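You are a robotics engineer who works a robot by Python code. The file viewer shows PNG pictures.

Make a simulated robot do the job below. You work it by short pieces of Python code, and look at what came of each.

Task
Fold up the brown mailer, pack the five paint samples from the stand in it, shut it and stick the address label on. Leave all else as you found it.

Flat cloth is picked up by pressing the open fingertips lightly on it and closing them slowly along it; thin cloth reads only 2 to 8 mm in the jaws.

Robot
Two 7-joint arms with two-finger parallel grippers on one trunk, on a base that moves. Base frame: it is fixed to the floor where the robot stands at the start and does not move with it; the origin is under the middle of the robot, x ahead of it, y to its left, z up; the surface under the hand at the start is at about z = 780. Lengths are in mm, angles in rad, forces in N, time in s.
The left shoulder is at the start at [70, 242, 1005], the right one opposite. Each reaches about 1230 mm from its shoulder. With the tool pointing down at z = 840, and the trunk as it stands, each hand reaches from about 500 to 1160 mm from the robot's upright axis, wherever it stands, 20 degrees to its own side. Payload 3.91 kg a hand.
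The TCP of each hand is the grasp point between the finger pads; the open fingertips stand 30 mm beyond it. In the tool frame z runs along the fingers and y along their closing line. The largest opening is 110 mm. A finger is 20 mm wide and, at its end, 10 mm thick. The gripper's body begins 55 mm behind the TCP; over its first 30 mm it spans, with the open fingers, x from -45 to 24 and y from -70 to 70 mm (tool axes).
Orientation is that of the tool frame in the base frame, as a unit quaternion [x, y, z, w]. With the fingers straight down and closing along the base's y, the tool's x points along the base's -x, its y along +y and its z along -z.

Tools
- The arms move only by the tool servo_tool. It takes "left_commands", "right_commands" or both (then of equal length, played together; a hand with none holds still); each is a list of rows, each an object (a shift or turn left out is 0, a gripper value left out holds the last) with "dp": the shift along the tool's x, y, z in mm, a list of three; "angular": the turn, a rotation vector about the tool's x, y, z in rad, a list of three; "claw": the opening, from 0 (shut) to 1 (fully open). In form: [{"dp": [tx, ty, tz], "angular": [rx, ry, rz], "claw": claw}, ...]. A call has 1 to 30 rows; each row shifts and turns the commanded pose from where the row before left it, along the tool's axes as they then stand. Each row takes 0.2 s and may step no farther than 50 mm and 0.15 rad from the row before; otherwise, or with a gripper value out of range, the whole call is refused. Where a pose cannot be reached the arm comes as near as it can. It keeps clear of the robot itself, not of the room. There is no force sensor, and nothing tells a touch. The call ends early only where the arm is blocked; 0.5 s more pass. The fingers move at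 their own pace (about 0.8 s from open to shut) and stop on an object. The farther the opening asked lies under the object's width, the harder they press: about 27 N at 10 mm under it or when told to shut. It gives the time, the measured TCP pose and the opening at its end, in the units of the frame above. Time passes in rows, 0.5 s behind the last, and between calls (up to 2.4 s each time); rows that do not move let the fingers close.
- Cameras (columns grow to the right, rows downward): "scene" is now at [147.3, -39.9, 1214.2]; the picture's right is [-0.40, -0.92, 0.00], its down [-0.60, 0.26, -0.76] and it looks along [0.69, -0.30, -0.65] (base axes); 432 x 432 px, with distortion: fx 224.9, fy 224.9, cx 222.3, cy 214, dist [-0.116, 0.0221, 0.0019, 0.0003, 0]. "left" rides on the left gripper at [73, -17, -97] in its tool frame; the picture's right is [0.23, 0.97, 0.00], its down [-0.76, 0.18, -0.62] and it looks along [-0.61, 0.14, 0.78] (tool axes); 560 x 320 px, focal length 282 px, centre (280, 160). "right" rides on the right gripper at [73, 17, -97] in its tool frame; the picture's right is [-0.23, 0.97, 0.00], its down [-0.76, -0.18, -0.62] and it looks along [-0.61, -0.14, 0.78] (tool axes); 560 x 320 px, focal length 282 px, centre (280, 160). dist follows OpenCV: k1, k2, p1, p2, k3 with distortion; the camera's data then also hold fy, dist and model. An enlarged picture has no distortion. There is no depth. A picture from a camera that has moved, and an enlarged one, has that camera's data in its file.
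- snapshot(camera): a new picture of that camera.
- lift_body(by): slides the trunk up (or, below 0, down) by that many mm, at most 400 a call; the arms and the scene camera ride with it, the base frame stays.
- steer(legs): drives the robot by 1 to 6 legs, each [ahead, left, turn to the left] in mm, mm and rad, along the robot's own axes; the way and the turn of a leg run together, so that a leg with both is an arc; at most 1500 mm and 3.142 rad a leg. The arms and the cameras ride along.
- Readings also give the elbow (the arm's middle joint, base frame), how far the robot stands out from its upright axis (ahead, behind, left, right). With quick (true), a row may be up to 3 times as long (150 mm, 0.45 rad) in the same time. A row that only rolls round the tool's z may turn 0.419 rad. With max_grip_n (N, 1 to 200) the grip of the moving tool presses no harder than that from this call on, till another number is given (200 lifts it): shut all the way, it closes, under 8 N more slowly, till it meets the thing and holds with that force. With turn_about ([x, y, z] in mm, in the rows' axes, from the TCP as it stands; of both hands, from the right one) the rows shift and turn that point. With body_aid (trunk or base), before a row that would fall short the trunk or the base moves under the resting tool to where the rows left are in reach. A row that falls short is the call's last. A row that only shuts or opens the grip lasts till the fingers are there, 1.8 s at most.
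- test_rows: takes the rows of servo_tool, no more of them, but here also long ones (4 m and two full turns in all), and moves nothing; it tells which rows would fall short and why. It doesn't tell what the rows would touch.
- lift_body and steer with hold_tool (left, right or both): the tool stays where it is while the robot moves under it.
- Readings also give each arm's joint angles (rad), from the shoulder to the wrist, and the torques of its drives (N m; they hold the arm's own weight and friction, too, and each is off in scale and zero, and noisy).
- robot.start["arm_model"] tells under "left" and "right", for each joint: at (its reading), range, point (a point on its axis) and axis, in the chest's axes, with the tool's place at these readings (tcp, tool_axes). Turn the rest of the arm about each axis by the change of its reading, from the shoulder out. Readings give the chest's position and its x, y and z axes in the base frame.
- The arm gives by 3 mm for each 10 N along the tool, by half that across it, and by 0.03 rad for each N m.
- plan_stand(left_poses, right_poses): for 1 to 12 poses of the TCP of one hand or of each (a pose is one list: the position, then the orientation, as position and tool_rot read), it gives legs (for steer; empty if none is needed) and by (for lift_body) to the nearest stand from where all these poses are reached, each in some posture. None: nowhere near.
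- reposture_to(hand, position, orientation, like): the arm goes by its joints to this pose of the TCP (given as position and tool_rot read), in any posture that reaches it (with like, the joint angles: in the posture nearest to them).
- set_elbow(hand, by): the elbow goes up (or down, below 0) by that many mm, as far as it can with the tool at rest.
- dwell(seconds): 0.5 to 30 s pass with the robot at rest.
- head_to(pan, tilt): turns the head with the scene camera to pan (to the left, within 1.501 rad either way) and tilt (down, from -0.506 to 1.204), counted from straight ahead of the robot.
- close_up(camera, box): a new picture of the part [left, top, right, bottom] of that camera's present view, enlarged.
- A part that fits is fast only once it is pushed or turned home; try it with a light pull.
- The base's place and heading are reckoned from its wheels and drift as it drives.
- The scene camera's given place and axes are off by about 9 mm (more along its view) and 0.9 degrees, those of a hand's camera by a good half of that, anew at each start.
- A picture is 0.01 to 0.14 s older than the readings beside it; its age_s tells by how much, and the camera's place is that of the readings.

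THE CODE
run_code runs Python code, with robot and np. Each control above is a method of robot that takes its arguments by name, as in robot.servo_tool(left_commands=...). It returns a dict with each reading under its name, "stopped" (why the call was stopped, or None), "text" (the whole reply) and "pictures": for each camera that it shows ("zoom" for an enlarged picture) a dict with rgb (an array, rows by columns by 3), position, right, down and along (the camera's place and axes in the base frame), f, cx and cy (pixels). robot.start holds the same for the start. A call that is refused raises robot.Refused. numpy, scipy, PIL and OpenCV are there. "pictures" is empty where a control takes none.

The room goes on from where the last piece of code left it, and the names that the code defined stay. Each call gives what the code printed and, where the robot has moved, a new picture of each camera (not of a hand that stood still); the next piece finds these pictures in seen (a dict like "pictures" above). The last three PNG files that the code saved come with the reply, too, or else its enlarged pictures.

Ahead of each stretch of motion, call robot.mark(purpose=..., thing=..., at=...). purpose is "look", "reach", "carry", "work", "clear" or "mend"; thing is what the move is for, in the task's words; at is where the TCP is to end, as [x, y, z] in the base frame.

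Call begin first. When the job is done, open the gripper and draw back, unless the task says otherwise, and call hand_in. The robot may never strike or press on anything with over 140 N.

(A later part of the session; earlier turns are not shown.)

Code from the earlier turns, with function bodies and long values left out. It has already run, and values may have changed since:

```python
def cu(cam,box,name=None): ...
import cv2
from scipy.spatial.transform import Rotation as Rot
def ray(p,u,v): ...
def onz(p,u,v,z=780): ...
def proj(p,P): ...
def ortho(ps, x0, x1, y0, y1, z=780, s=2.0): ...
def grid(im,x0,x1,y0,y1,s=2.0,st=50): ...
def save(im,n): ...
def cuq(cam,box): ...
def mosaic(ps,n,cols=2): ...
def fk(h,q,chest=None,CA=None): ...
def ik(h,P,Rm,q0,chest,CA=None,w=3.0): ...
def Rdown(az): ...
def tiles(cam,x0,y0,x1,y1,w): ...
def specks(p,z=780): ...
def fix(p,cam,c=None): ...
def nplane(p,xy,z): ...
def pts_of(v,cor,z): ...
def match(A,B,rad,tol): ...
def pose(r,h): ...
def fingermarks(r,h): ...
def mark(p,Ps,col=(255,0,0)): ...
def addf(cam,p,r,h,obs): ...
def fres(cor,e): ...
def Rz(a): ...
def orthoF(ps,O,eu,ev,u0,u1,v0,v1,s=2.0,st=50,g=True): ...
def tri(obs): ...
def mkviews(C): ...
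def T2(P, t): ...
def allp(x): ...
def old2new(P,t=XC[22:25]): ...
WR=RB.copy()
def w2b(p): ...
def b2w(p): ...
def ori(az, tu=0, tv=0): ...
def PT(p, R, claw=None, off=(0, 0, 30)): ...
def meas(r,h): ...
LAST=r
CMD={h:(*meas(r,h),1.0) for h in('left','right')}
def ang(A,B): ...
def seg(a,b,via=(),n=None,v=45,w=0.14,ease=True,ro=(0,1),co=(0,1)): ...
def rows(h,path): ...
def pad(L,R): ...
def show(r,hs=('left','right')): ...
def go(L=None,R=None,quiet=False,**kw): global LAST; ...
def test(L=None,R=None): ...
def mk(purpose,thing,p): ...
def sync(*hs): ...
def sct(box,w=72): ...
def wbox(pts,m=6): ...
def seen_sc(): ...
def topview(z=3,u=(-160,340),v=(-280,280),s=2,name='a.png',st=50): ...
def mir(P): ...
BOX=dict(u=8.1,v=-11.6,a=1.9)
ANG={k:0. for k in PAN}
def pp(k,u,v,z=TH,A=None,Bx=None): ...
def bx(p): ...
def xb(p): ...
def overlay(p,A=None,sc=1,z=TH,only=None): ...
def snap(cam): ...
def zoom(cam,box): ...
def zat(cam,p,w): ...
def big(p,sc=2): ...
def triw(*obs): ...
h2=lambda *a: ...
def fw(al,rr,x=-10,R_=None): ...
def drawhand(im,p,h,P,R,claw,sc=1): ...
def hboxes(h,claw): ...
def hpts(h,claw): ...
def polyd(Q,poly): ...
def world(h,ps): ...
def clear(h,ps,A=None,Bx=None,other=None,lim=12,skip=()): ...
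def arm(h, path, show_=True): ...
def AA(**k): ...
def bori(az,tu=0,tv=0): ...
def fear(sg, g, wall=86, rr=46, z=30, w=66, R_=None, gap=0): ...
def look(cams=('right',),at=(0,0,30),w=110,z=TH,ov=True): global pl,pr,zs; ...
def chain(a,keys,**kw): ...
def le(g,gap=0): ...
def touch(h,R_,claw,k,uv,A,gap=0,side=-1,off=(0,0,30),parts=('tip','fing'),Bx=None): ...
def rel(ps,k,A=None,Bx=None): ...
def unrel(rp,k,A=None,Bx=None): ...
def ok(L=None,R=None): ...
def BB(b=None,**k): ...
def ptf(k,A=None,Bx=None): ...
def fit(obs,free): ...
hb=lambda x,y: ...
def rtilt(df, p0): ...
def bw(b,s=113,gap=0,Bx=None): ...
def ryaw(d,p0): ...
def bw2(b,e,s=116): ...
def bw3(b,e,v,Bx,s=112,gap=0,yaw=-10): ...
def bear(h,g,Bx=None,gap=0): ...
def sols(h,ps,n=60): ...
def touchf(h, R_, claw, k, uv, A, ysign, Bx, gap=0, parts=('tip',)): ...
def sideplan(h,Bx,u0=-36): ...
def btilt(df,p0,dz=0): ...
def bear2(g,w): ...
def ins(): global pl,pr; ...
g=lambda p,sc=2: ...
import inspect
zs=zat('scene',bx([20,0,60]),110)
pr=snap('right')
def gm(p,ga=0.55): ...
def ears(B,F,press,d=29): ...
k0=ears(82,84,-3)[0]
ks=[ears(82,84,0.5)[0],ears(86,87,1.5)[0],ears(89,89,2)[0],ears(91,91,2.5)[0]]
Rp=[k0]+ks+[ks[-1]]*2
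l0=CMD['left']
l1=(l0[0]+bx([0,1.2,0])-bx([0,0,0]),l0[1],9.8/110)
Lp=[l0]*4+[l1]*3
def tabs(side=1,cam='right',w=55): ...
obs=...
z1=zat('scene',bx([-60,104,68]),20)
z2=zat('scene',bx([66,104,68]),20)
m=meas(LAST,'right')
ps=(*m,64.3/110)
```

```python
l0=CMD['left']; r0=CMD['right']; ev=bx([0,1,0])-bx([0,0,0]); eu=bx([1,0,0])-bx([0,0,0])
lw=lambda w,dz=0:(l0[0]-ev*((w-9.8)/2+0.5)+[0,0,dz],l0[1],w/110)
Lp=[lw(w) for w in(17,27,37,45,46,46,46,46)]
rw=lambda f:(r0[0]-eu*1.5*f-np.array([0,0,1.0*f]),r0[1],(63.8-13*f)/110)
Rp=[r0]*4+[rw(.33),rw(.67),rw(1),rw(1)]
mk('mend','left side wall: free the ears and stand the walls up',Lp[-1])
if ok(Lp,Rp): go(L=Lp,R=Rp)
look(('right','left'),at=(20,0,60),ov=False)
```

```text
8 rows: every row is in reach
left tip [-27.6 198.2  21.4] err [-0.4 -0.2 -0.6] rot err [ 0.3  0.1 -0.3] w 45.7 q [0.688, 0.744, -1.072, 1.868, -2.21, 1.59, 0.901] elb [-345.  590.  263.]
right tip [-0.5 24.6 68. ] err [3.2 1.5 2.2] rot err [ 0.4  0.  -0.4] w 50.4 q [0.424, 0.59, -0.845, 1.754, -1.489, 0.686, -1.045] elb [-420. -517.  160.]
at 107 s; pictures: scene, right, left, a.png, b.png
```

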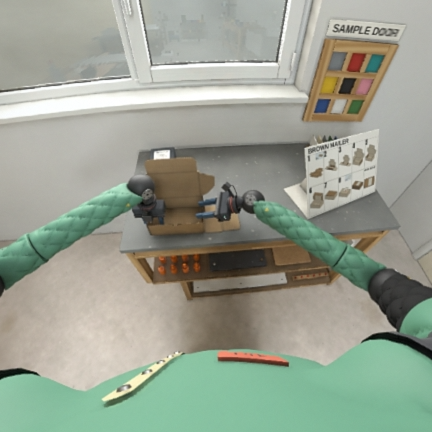

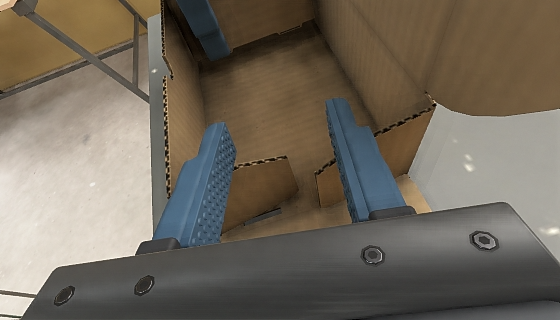

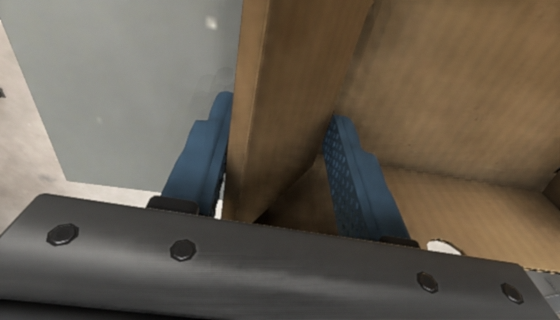

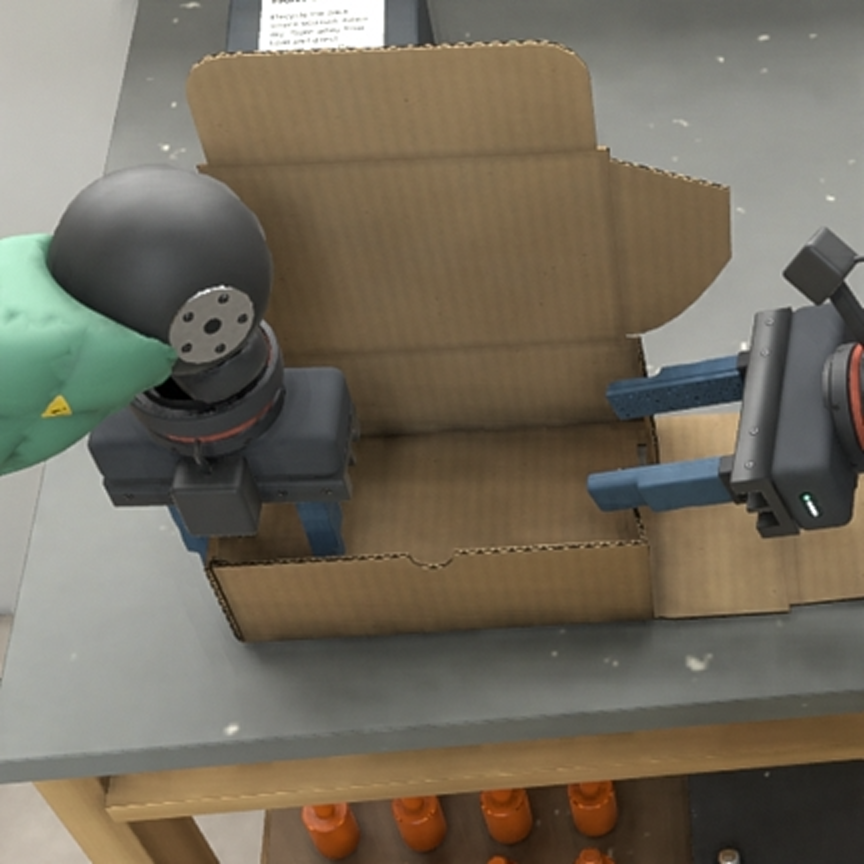

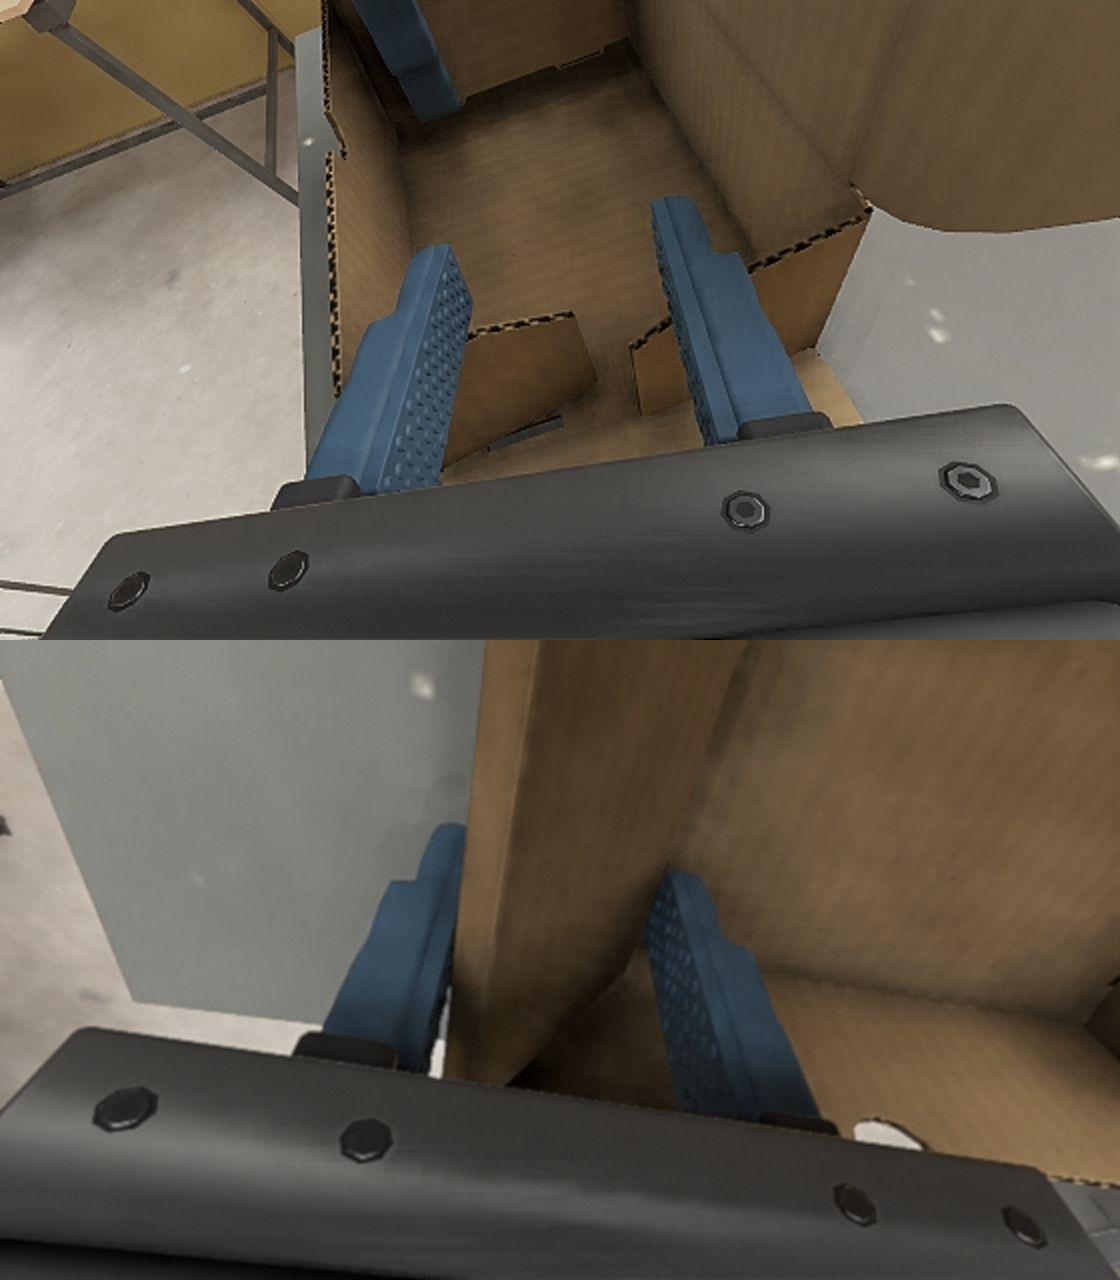

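```python
obs=[(zs,'F',(-134,105,1.5),h2(213,563)),(zs,'F',(-134,-105,1.5),h2(648,542)),(zs,'Or',(-67.5,-176,3),h2(789,609)),
(zs,'Dr',(236,-155.5,3),h2(729,187)),(zs,'L',(262,97,3),h2(198,165)),(zs,'L',(262,-97,3),h2(608,149)),(zs,'F',(-66.5,105,0),h2(243,639)),(zs,'B',(133,-105,1.5),h2(640,337)),
(pr,'base',(-21.5,-99.3,3),h2(560,416)),(pr,'B',(133,-105,1.5),h2(871,209)),(pr,'Fer',(-117,-166.5,1.5),h2(573,315)),(pr,'Ber',(116,-166.5,1.5),h2(630,348)),(pr,'Ber',(73,-166.5,0),h2(640,415)),(pr,'Or',(67.5,-108,3),h2(818,352))]
fit(obs,['u','v','a','F','B','L','Fer','Ber','Dr'])
ANG.update(Sl=70,Il=75)
look(('right','left'),at=(20,0,60))
print(clear('left',(*meas(LAST,'left'),45.7/110),ANG,BOX)); print(clear('right',(*meas(LAST,'right'),50.4/110),ANG,BOX))
```

```text
{'u': 3.9, 'v': 109.3, 'a': -2.2, 'F': 93.1, 'B': 86.7, 'L': -2.7, 'Fer': 103.1, 'Ber': 84.8, 'Dr': -1.2} res [ 0.1  0.8 -2.   0.8 -1.4  3.6  0.  -0.   2.   0.  -0.2  0.5  1.1  3.6 -0.1  3.6  1.2 -0.9  0.6  1.3  1.9 -1.2  1.9 -1.1  2.  -0.8  2.1  0.3]
{'L': ('cam', 11.8), 'Fel': ('fing', 3.9), 'Dl': ('cam', 11.2), 'Ol': ('fing', 0.8), 'Sl': ('fing', 0.9), 'Il': ('tip', 0.1)}
{'Fer': ('tip', -0.7), 'Ber': ('tip', -0.9)}
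at 107 s; pictures: a.png, b.png
```

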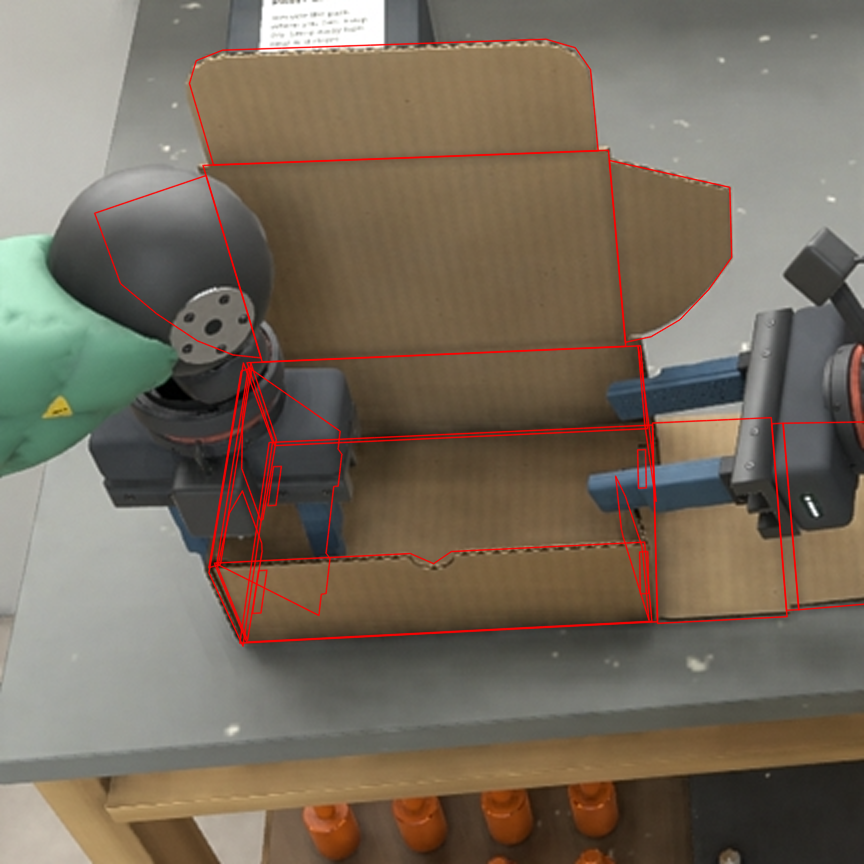

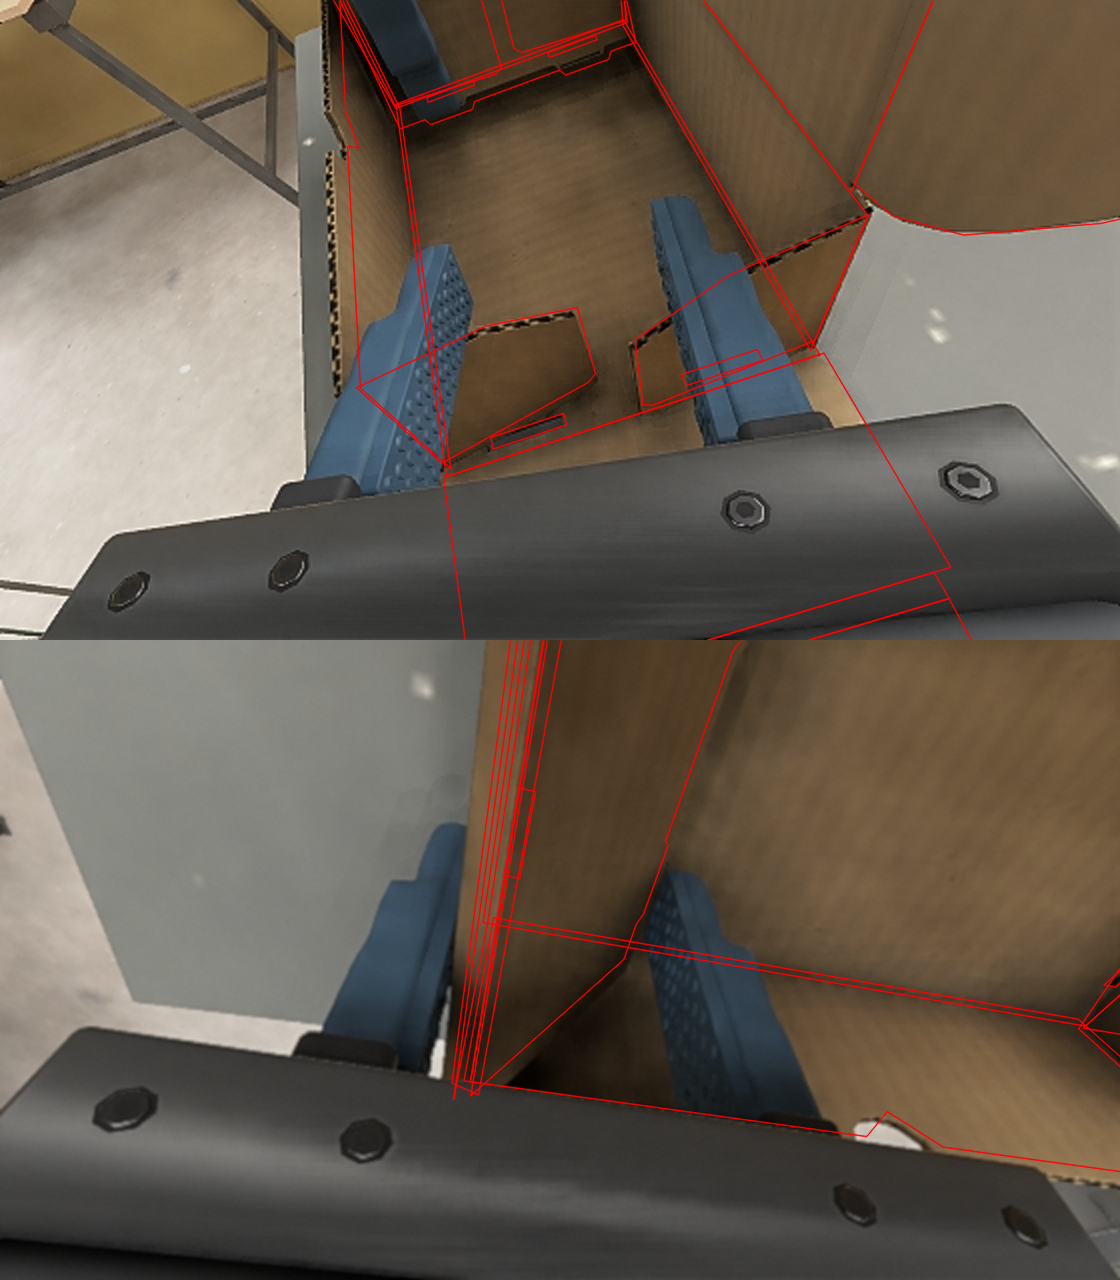

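```python
l0=CMD['left']; r0=CMD['right']
# roll right hand about the near finger so the far finger sinks 3 mm
piv=r0[0]+r0[1]@np.array([-10,-30.4,16]); 
def rr(f):
    Q=Rot.from_rotvec(r0[1][:,2]*np.radians(2.8*f)).as_matrix()
    return (Q@(r0[0]-piv)+piv-r0[1][:,1]*1.7*f+eu*1.0*f,Q@r0[1],(50.8-3.4*f)/110)
print('far finger',(rr(1)[0]+rr(1)[1]@np.array([-10,28.7,16]))-(r0[0]+r0[1]@np.array([-10,30.4,16])))
lw=lambda w,z:(l0[0]+ev*((46-w)/2)+[0,0,z-21.4],l0[1],w/110)
Lp=[l0,lw(38,17.2),lw(30,13.5),lw(23,11.4),lw(17,10.2),lw(13.5,9.8),lw(10.2,9.5),lw(10.2,9.5),lw(10.2,8),lw(10.2,7),lw(10.2,7)]
Rp=[rr(.5),rr(1)]
print(clear('left',Lp[-1],AA(Sl=90,Il=90,B=90),BOX))
```

```text
far finger [-2.62 -0.33 -2.68]
{'base': ('tip', 4.8), 'L': ('cam', 7.1), 'Fel': ('fing', 2.7), 'Dl': ('cam', 3.0), 'Ol': ('fing', 1.0), 'Sl': ('fing', -0.8), 'Il': ('tip', -0.8), 'table': ('tip', 7.6)}
at 107 s; pictures: none, as the robot has not moved
```

```python
mk('work','left side wall of the mailer (tabs into slots)',Lp[-1])
if ok(Lp,Rp): go(L=Lp,R=Rp)
look(('right','left'),at=(20,0,60),ov=False); save(tabs(),'c.png')
```

```text
11 rows: every row is in reach
left tip [-27.4 214.7   8.4] err [-0.8 -1.5  0.8] rot err [ 0.  -0.1  0.1] w 11.5 q [0.67, 0.764, -1.068, 1.854, -2.211, 1.553, 0.876] elb [-355.  599.  262.]
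right tip [-2.6 22.8 66.2] err [1.5 0.1 2. ] rot err [-0.  -0.1 -0.3] w 47.2 q [0.424, 0.593, -0.85, 1.756, -1.497, 0.682, -0.993] elb [-417. -518.  161.]
at 109 s; pictures: scene, right, left, a.png, b.png, c.png
```

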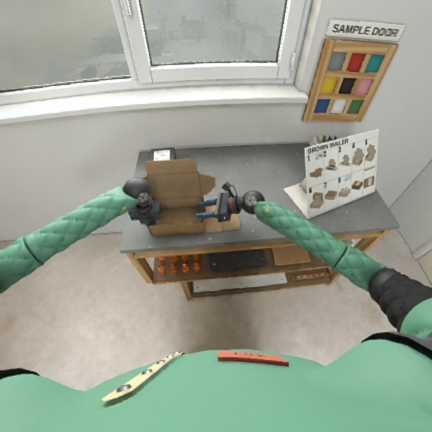

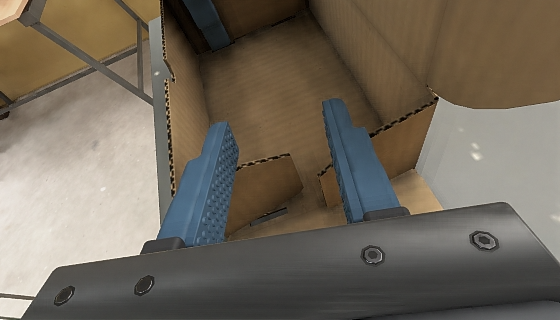

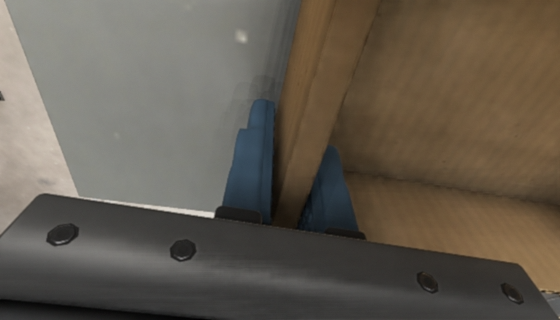

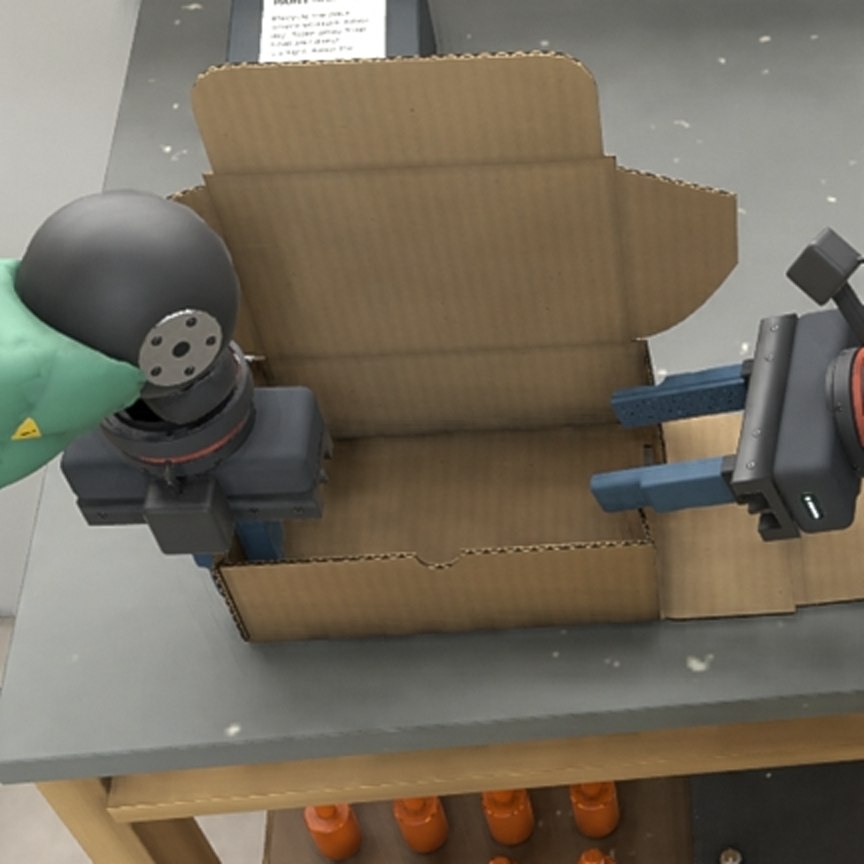

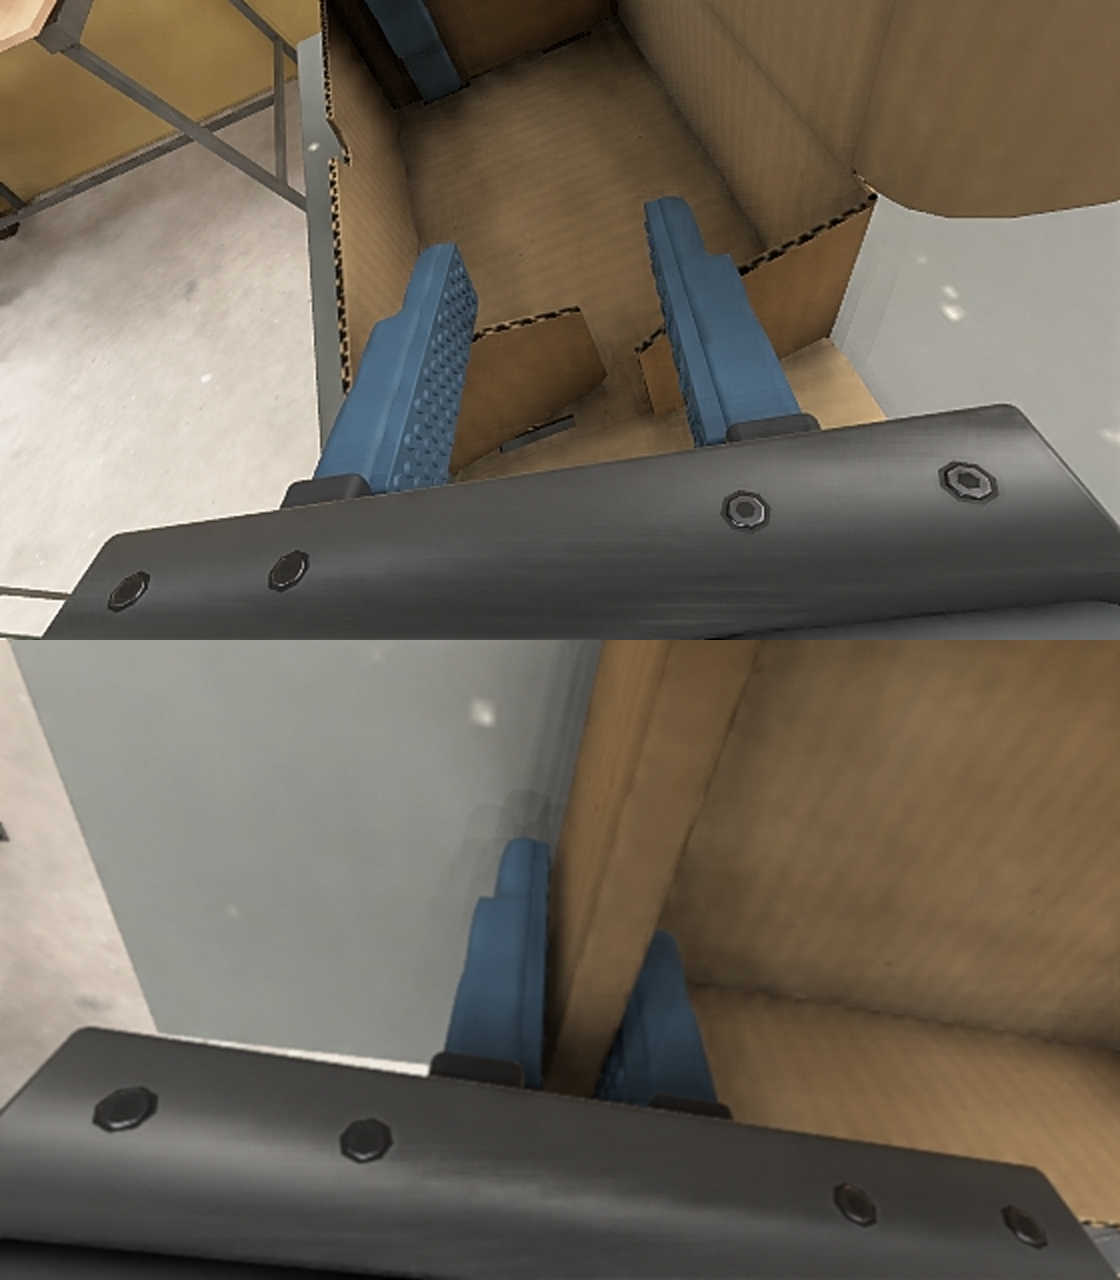

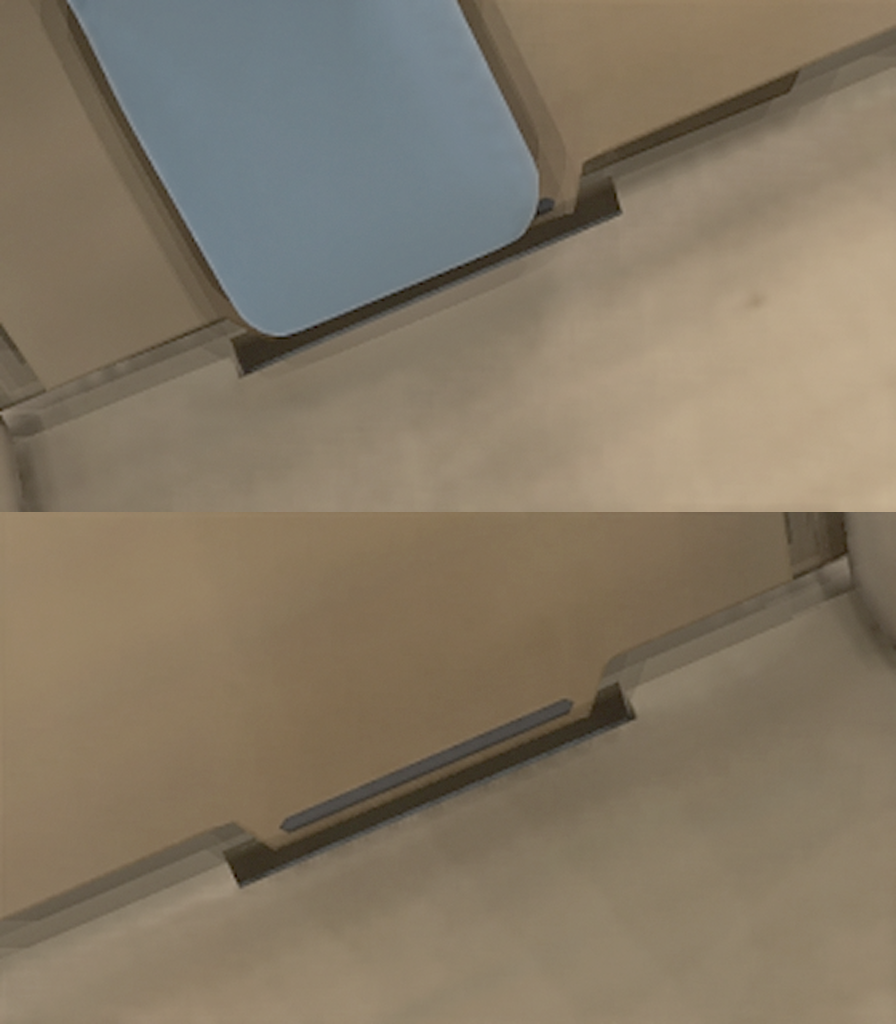

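```python
z1=zat('scene',bx([-63,104,68]),12)
z2=zat('left',bx([-45,104,70]),160)
z3=zat('left',bx([10,104,70]),160)
a=cv2.resize(gm(z1,0.7),None,fx=2,fy=2,interpolation=cv2.INTER_CUBIC); save(a,'a.png')
save(np.vstack([big({'rgb':gm(z2,0.7)}),big({'rgb':gm(z3,0.7)})]),'b.png')
print(z1['rgb'].shape,z1['f'],b2w(z1['position']),xb(b2w(z2['position'])))
```

```text
(432, 432, 3) 2944.0 [-551.8    -6.11  765.28] [ 35.44 120.08 135.86]
at 109 s; pictures: a.png, b.png
```

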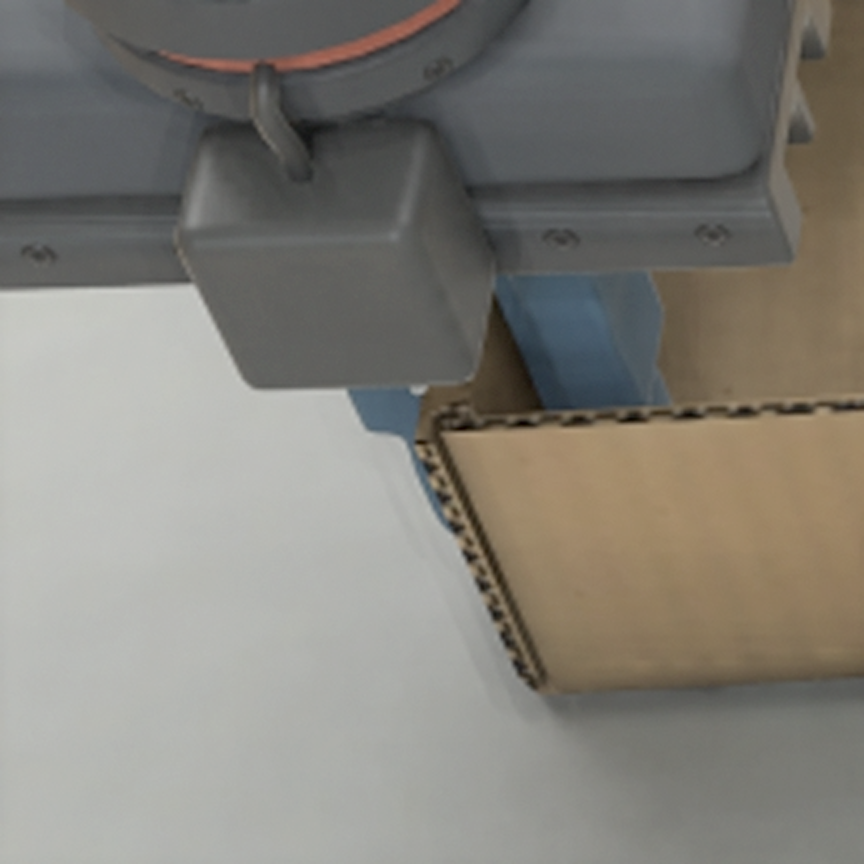

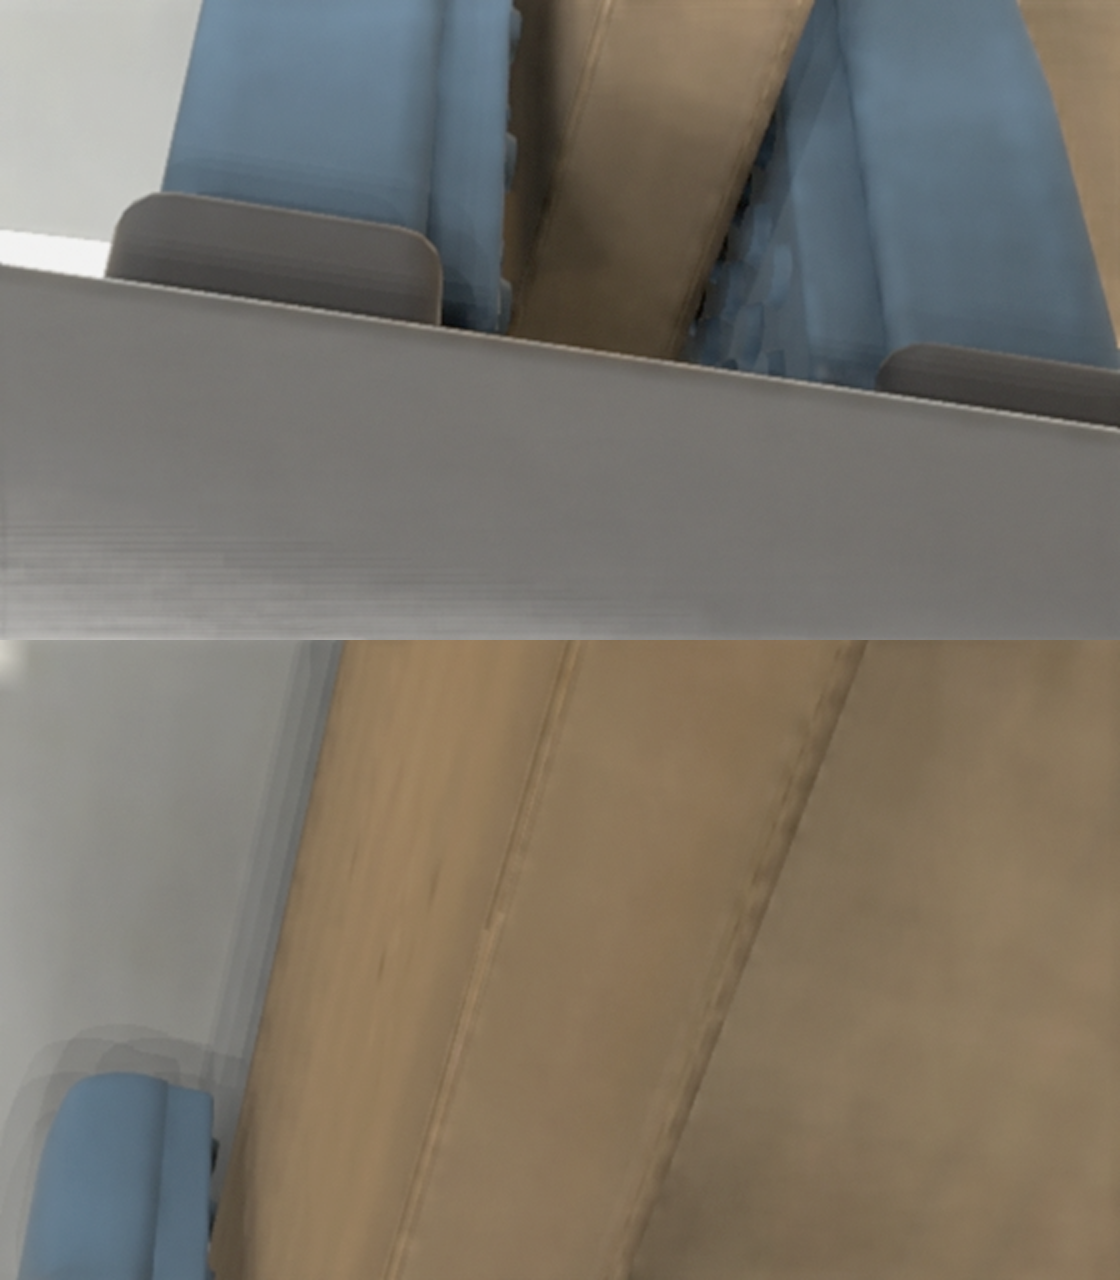

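```python
def xsec(p,px,z):
    o,d=ray(p,*px); o=xb(b2w(o)); d=Rz(np.radians(BOX['a'])).T@(WR.T@d); X=o+d*(z-o[2])/d[2]; return X.round(2)
for nm,pts,z in [('bottom',[(343,640),(243,1090)],0.5),('outer crease',[(568,640),(388,1280)],70),('outer crease2',[(580,640),(400,1280)],70.8),('inner crease',[(838,640),(612,1280)],74),('inner edge',[(864,640),(628,1280)],73.5)]:
    print(nm,[xsec(z3,hb(*q),z) for q in pts])
m=meas(LAST,'left')
for s in(-1,1):
  for zz_ in(30,-32): print('pad',s,zz_,xb(m[0]+m[1]@np.array([10,s*11.5/2,zz_])).round(2))
print('outer tip seen',xsec(z3,hb(212,1094),8.4+1))
print('outer pad top seen',xsec(z2,h2(497,330),80),'inner pad',xsec(z2,h2(785,365),80))
```

```text
bottom [array([  1.18, 107.41,   0.5 ]), array([-31.6 , 107.26,   0.5 ])]
outer crease [array([ 20.24, 106.95,  70.  ]), array([ -3.99, 106.64,  70.  ])]
outer crease2 [array([ 20.5 , 106.74,  70.8 ]), array([ -3.41, 106.34,  70.8 ])]
inner crease [array([22.82, 99.9 , 74.  ]), array([ 0.12, 99.4 , 74.  ])]
inner edge [array([22.88, 98.98, 73.5 ]), array([-0.04, 98.66, 73.5 ])]
pad -1 30 [-25.19 109.68   8.42]
pad -1 -32 [-25.31 109.67  70.42]
pad 1 30 [-25.4   98.18   8.42]
pad 1 -32 [-25.52  98.17  70.42]
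outer tip seen [-27.95 110.18   9.4 ]
outer pad top seen [-34.07 109.04  80.  ] inner pad [-33.76  95.91  80.  ]
at 109 s; pictures: none, as the robot has not moved
```

```python
l0=CMD['left']
Lp=[(l0[0]-ev*d-[0,0,dz],l0[1],None) for d,dz in[(1,0),(1.7,0.3),(2.2,0.7),(2.6,1.2),(3,1.7),(3,1.7),(3,1.7)]]
mk('work','left side wall of the mailer (tabs into slots)',Lp[-1])
if ok(Lp,None): go(L=Lp)
save(tabs(),'c.png'); z1=zat('scene',bx([-63,104,68]),12); save(cv2.resize(gm(z1,0.7),None,fx=2,fy=2,interpolation=cv2.INTER_CUBIC),'a.png')
```

```text
7 rows: every row is in reach
left tip [-26.4 212.8   6. ] err [ 0.3 -0.5  0.1] rot err [ 0.1 -0.1  0.1] w 11.0 q [0.67, 0.761, -1.072, 1.85, -2.217, 1.553, 0.878] elb [-355.  593.  260.]
right tip [-2.8 23.1 66.2] err [1.3 0.4 1.9] rot err [ 0.  -0.  -0.3] w 47.2 q [0.424, 0.593, -0.85, 1.758, -1.496, 0.682, -0.991] elb [-417. -518.  161.]
at 111 s; pictures: scene, left, c.png, a.png
```

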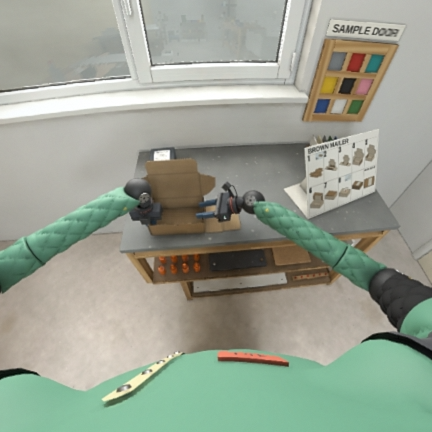

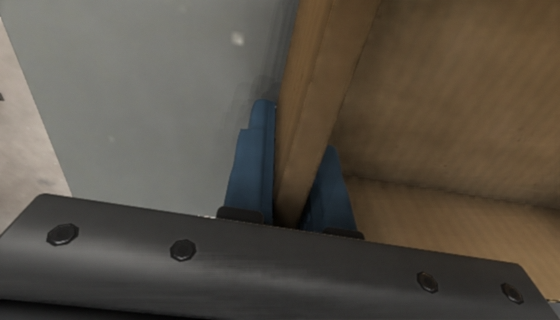

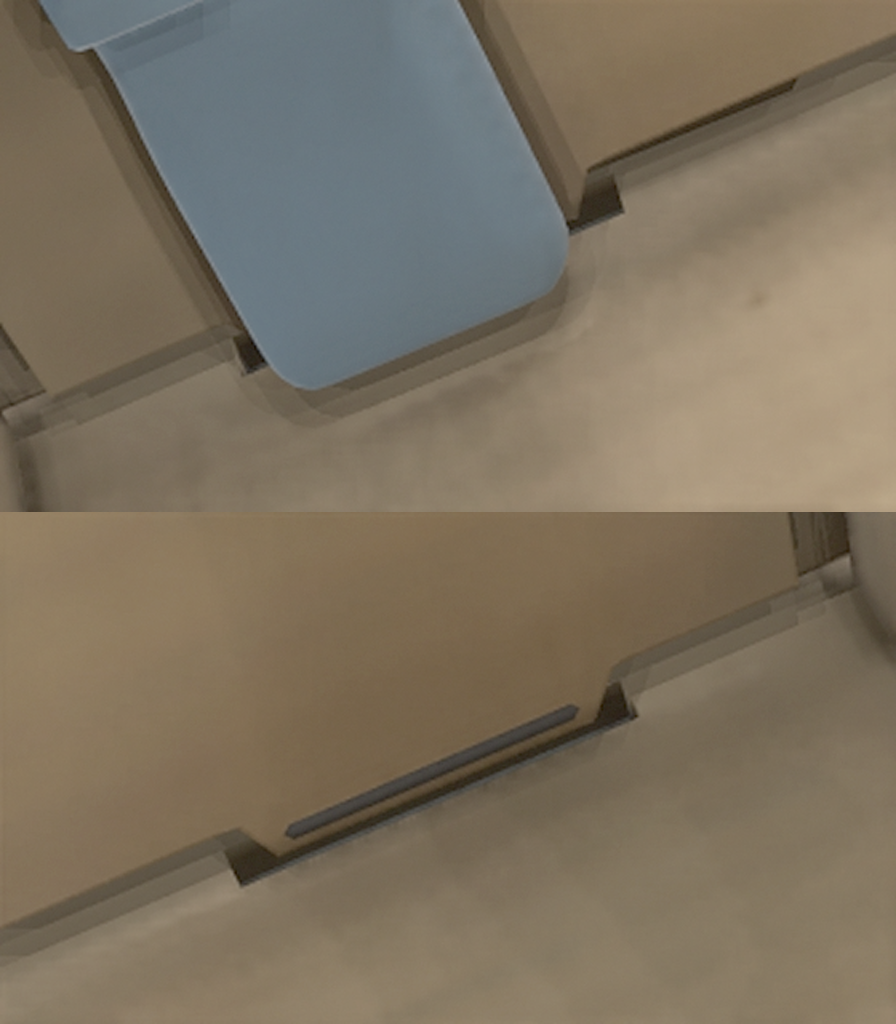

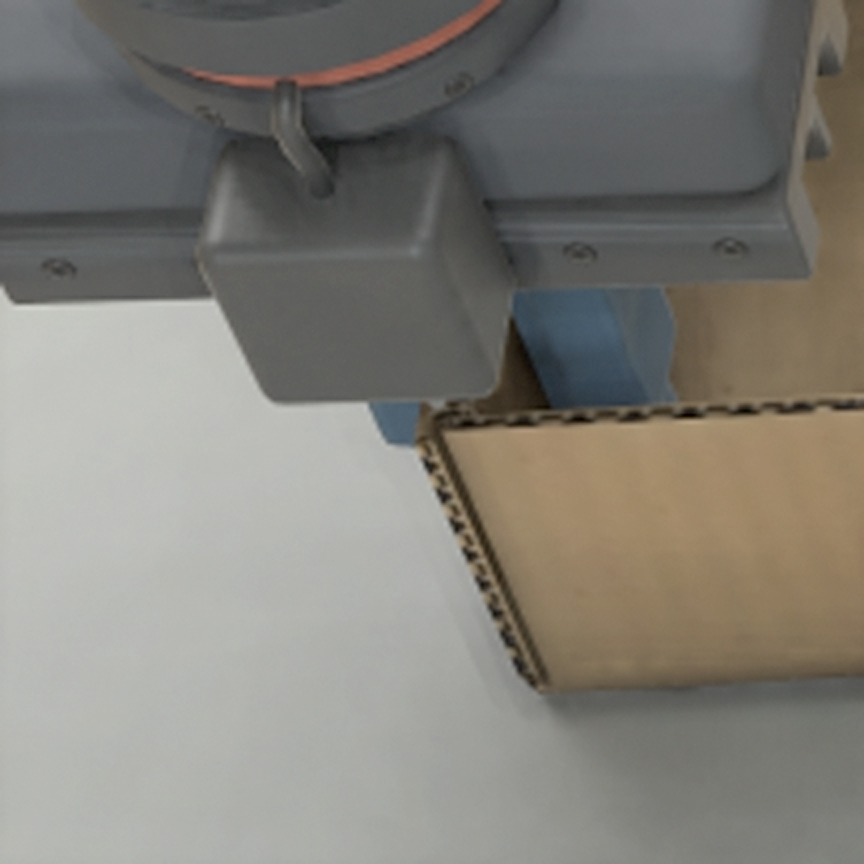

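```python
BOX['v']=107.2; ANG.update(Sl=60,Il=120,F=91.3,B=88)
lm=(*meas(LAST,'left'),0.1)
def pressp(u,v,z,pitch=24,yaw=0,h='right'):
    sg=1 if h=='right' else -1
    zt=np.array([0,sg*np.cos(np.radians(pitch)),-np.sin(np.radians(pitch))]); xt=np.array([0,sg*np.sin(np.radians(pitch)),np.cos(np.radians(pitch))])
    R_=Rz(np.radians(BOX['a']+yaw))@np.stack([xt,np.cross(zt,xt),zt],1)
    # lowest point of the rounded tip (radius 3)
    c=bx([u,v,z+3]); return PT(c,R_,0.,off=(-7,0,27))
for u in(8,14,20):
  for pitch in(20,28,36):
    for yaw in (0,-8):
        ps=pressp(u,101.8,71,pitch,yaw); print(u,pitch,yaw,clear('right',ps,ANG,BOX,other=lm,skip=('Sl','Il','Ol','Fel','Bel')))
```

```text
8 20 0 {'B': ('body', 5.4), 'L': ('body', 4.3), 'hand': ('fing/body', 4)}
8 20 -8 {'F': ('body', 6.5), 'hand': ('fing/rail', 1)}
8 28 0 {'L': ('body', 5.5), 'hand': ('fing/body', 4)}
8 28 -8 {'hand': ('fing/body', 1)}
8 36 0 {'L': ('body', 6.7), 'hand': ('rail/body', 1)}
8 36 -8 {'hand': ('fing/body', 1)}
14 20 0 {'B': ('body', 2.8), 'L': ('body', -1.4), 'Dr': ('wrist', 8.1), 'hand': ('fing/body', 10)}
14 20 -8 {'F': ('body', 10.2), 'L': ('rail', 11.5), 'hand': ('fing/body', 3)}
14 28 0 {'L': ('body', -0.5), 'Dr': ('wrist', 11.4), 'hand': ('rail/body', 7)}
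14 28 -8 {'hand': ('fing/body', 3)}
14 36 0 {'L': ('body', 0.7), 'hand': ('rail/body', 1)}
14 36 -8 {'L': ('rail', 11.6), 'hand': ('rail/body', 2)}
20 20 0 {'B': ('body', 2.8), 'L': ('body', -1.4), 'Dr': ('wrist', 2.1), 'hand': ('rail/body', 15)}
20 20 -8 {'B': ('body', 8.3), 'L': ('rail', 5.6), 'hand': ('rail/body', 8)}
20 28 0 {'L': ('body', -1.4), 'T': ('wrist', 7.4), 'Dr': ('wrist', 5.4), 'hand': ('rail/body', 7)}
20 28 -8 {'L': ('rail', 6.0), 'hand': ('rail/body', 3)}
20 36 0 {'L': ('body', -1.4), 'T': ('wrist', 6.3), 'hand': ('rail/body', 1)}
20 36 -8 {'L': ('rail', 5.7), 'hand': ('rail/body', 2)}
at 111 s; pictures: none, as the robot has not moved
```

```python
r0=CMD['right']; hov=pressp(17,101.8,82,21,-5)
a1=(r0[0]+[0,0,14],r0[1],r0[2])
Rp=[a1]+seg(a1,hov,via=[a1[0]+[0,10,26],hov[0]+[0,-40,10]],v=48,co=(0.1,0.7))
for ps in Rp: print((ps[0]+ps[1][:,2]*30).round(),clear('right',ps,ANG,BOX,other=lm))
l0=CMD['left']; Lp=[(l0[0],l0[1],7/110)]
print(ok(Lp,Rp))
```

```text
[-4. 23. 78.] {'Fer': ('tip', 8.9), 'Ber': ('tip', 7.5)}
[-0. 49. 92.] {}
[ 8. 93. 97.] {}
[ 16. 138.  98.] {'hand': ('tip/body', 16)}
[ 23. 184.  95.] {'L': ('rail', 7.7), 'hand': ('fing/body', 10)}
[ 25. 214.  90.] {'L': ('rail', 5.0), 'Ol': ('tip', 10.9), 'Sl': ('tip', 7.1), 'Il': ('tip', 7.1), 'hand': ('fing/body', 9)}
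6 rows: every row is in reach
True
at 111 s; pictures: scene
```

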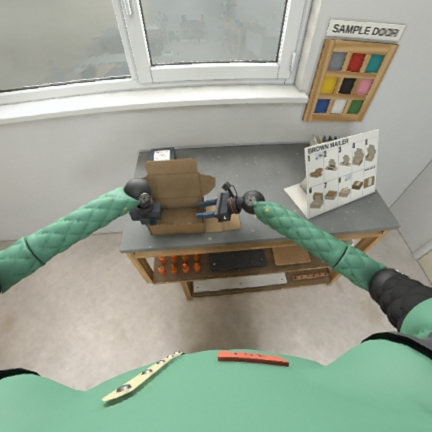

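```python
mk('reach','left spine of the mailer',hov)
go(L=Lp,R=Rp)
look(('right','left'),at=(20,0,60),ov=True)
```

```text
left tip [-26.5 212.9   6.4] err [ 0.2 -0.5  0.5] rot err [0.2 0.  0.1] w 8.9 q [0.67, 0.759, -1.073, 1.854, -2.218, 1.557, 0.883] elb [-353.  595.  260.]
right tip [ 25.4 213.8  88.6] err [-0.   0.3 -1.7] rot err [-0.3 -0.1 -0.1] w 0.0 q [0.585, 0.316, -0.986, 1.595, -1.695, 0.693, -0.874] elb [-323. -378.  153.]
at 113 s; pictures: scene, right, a.png, b.png
```

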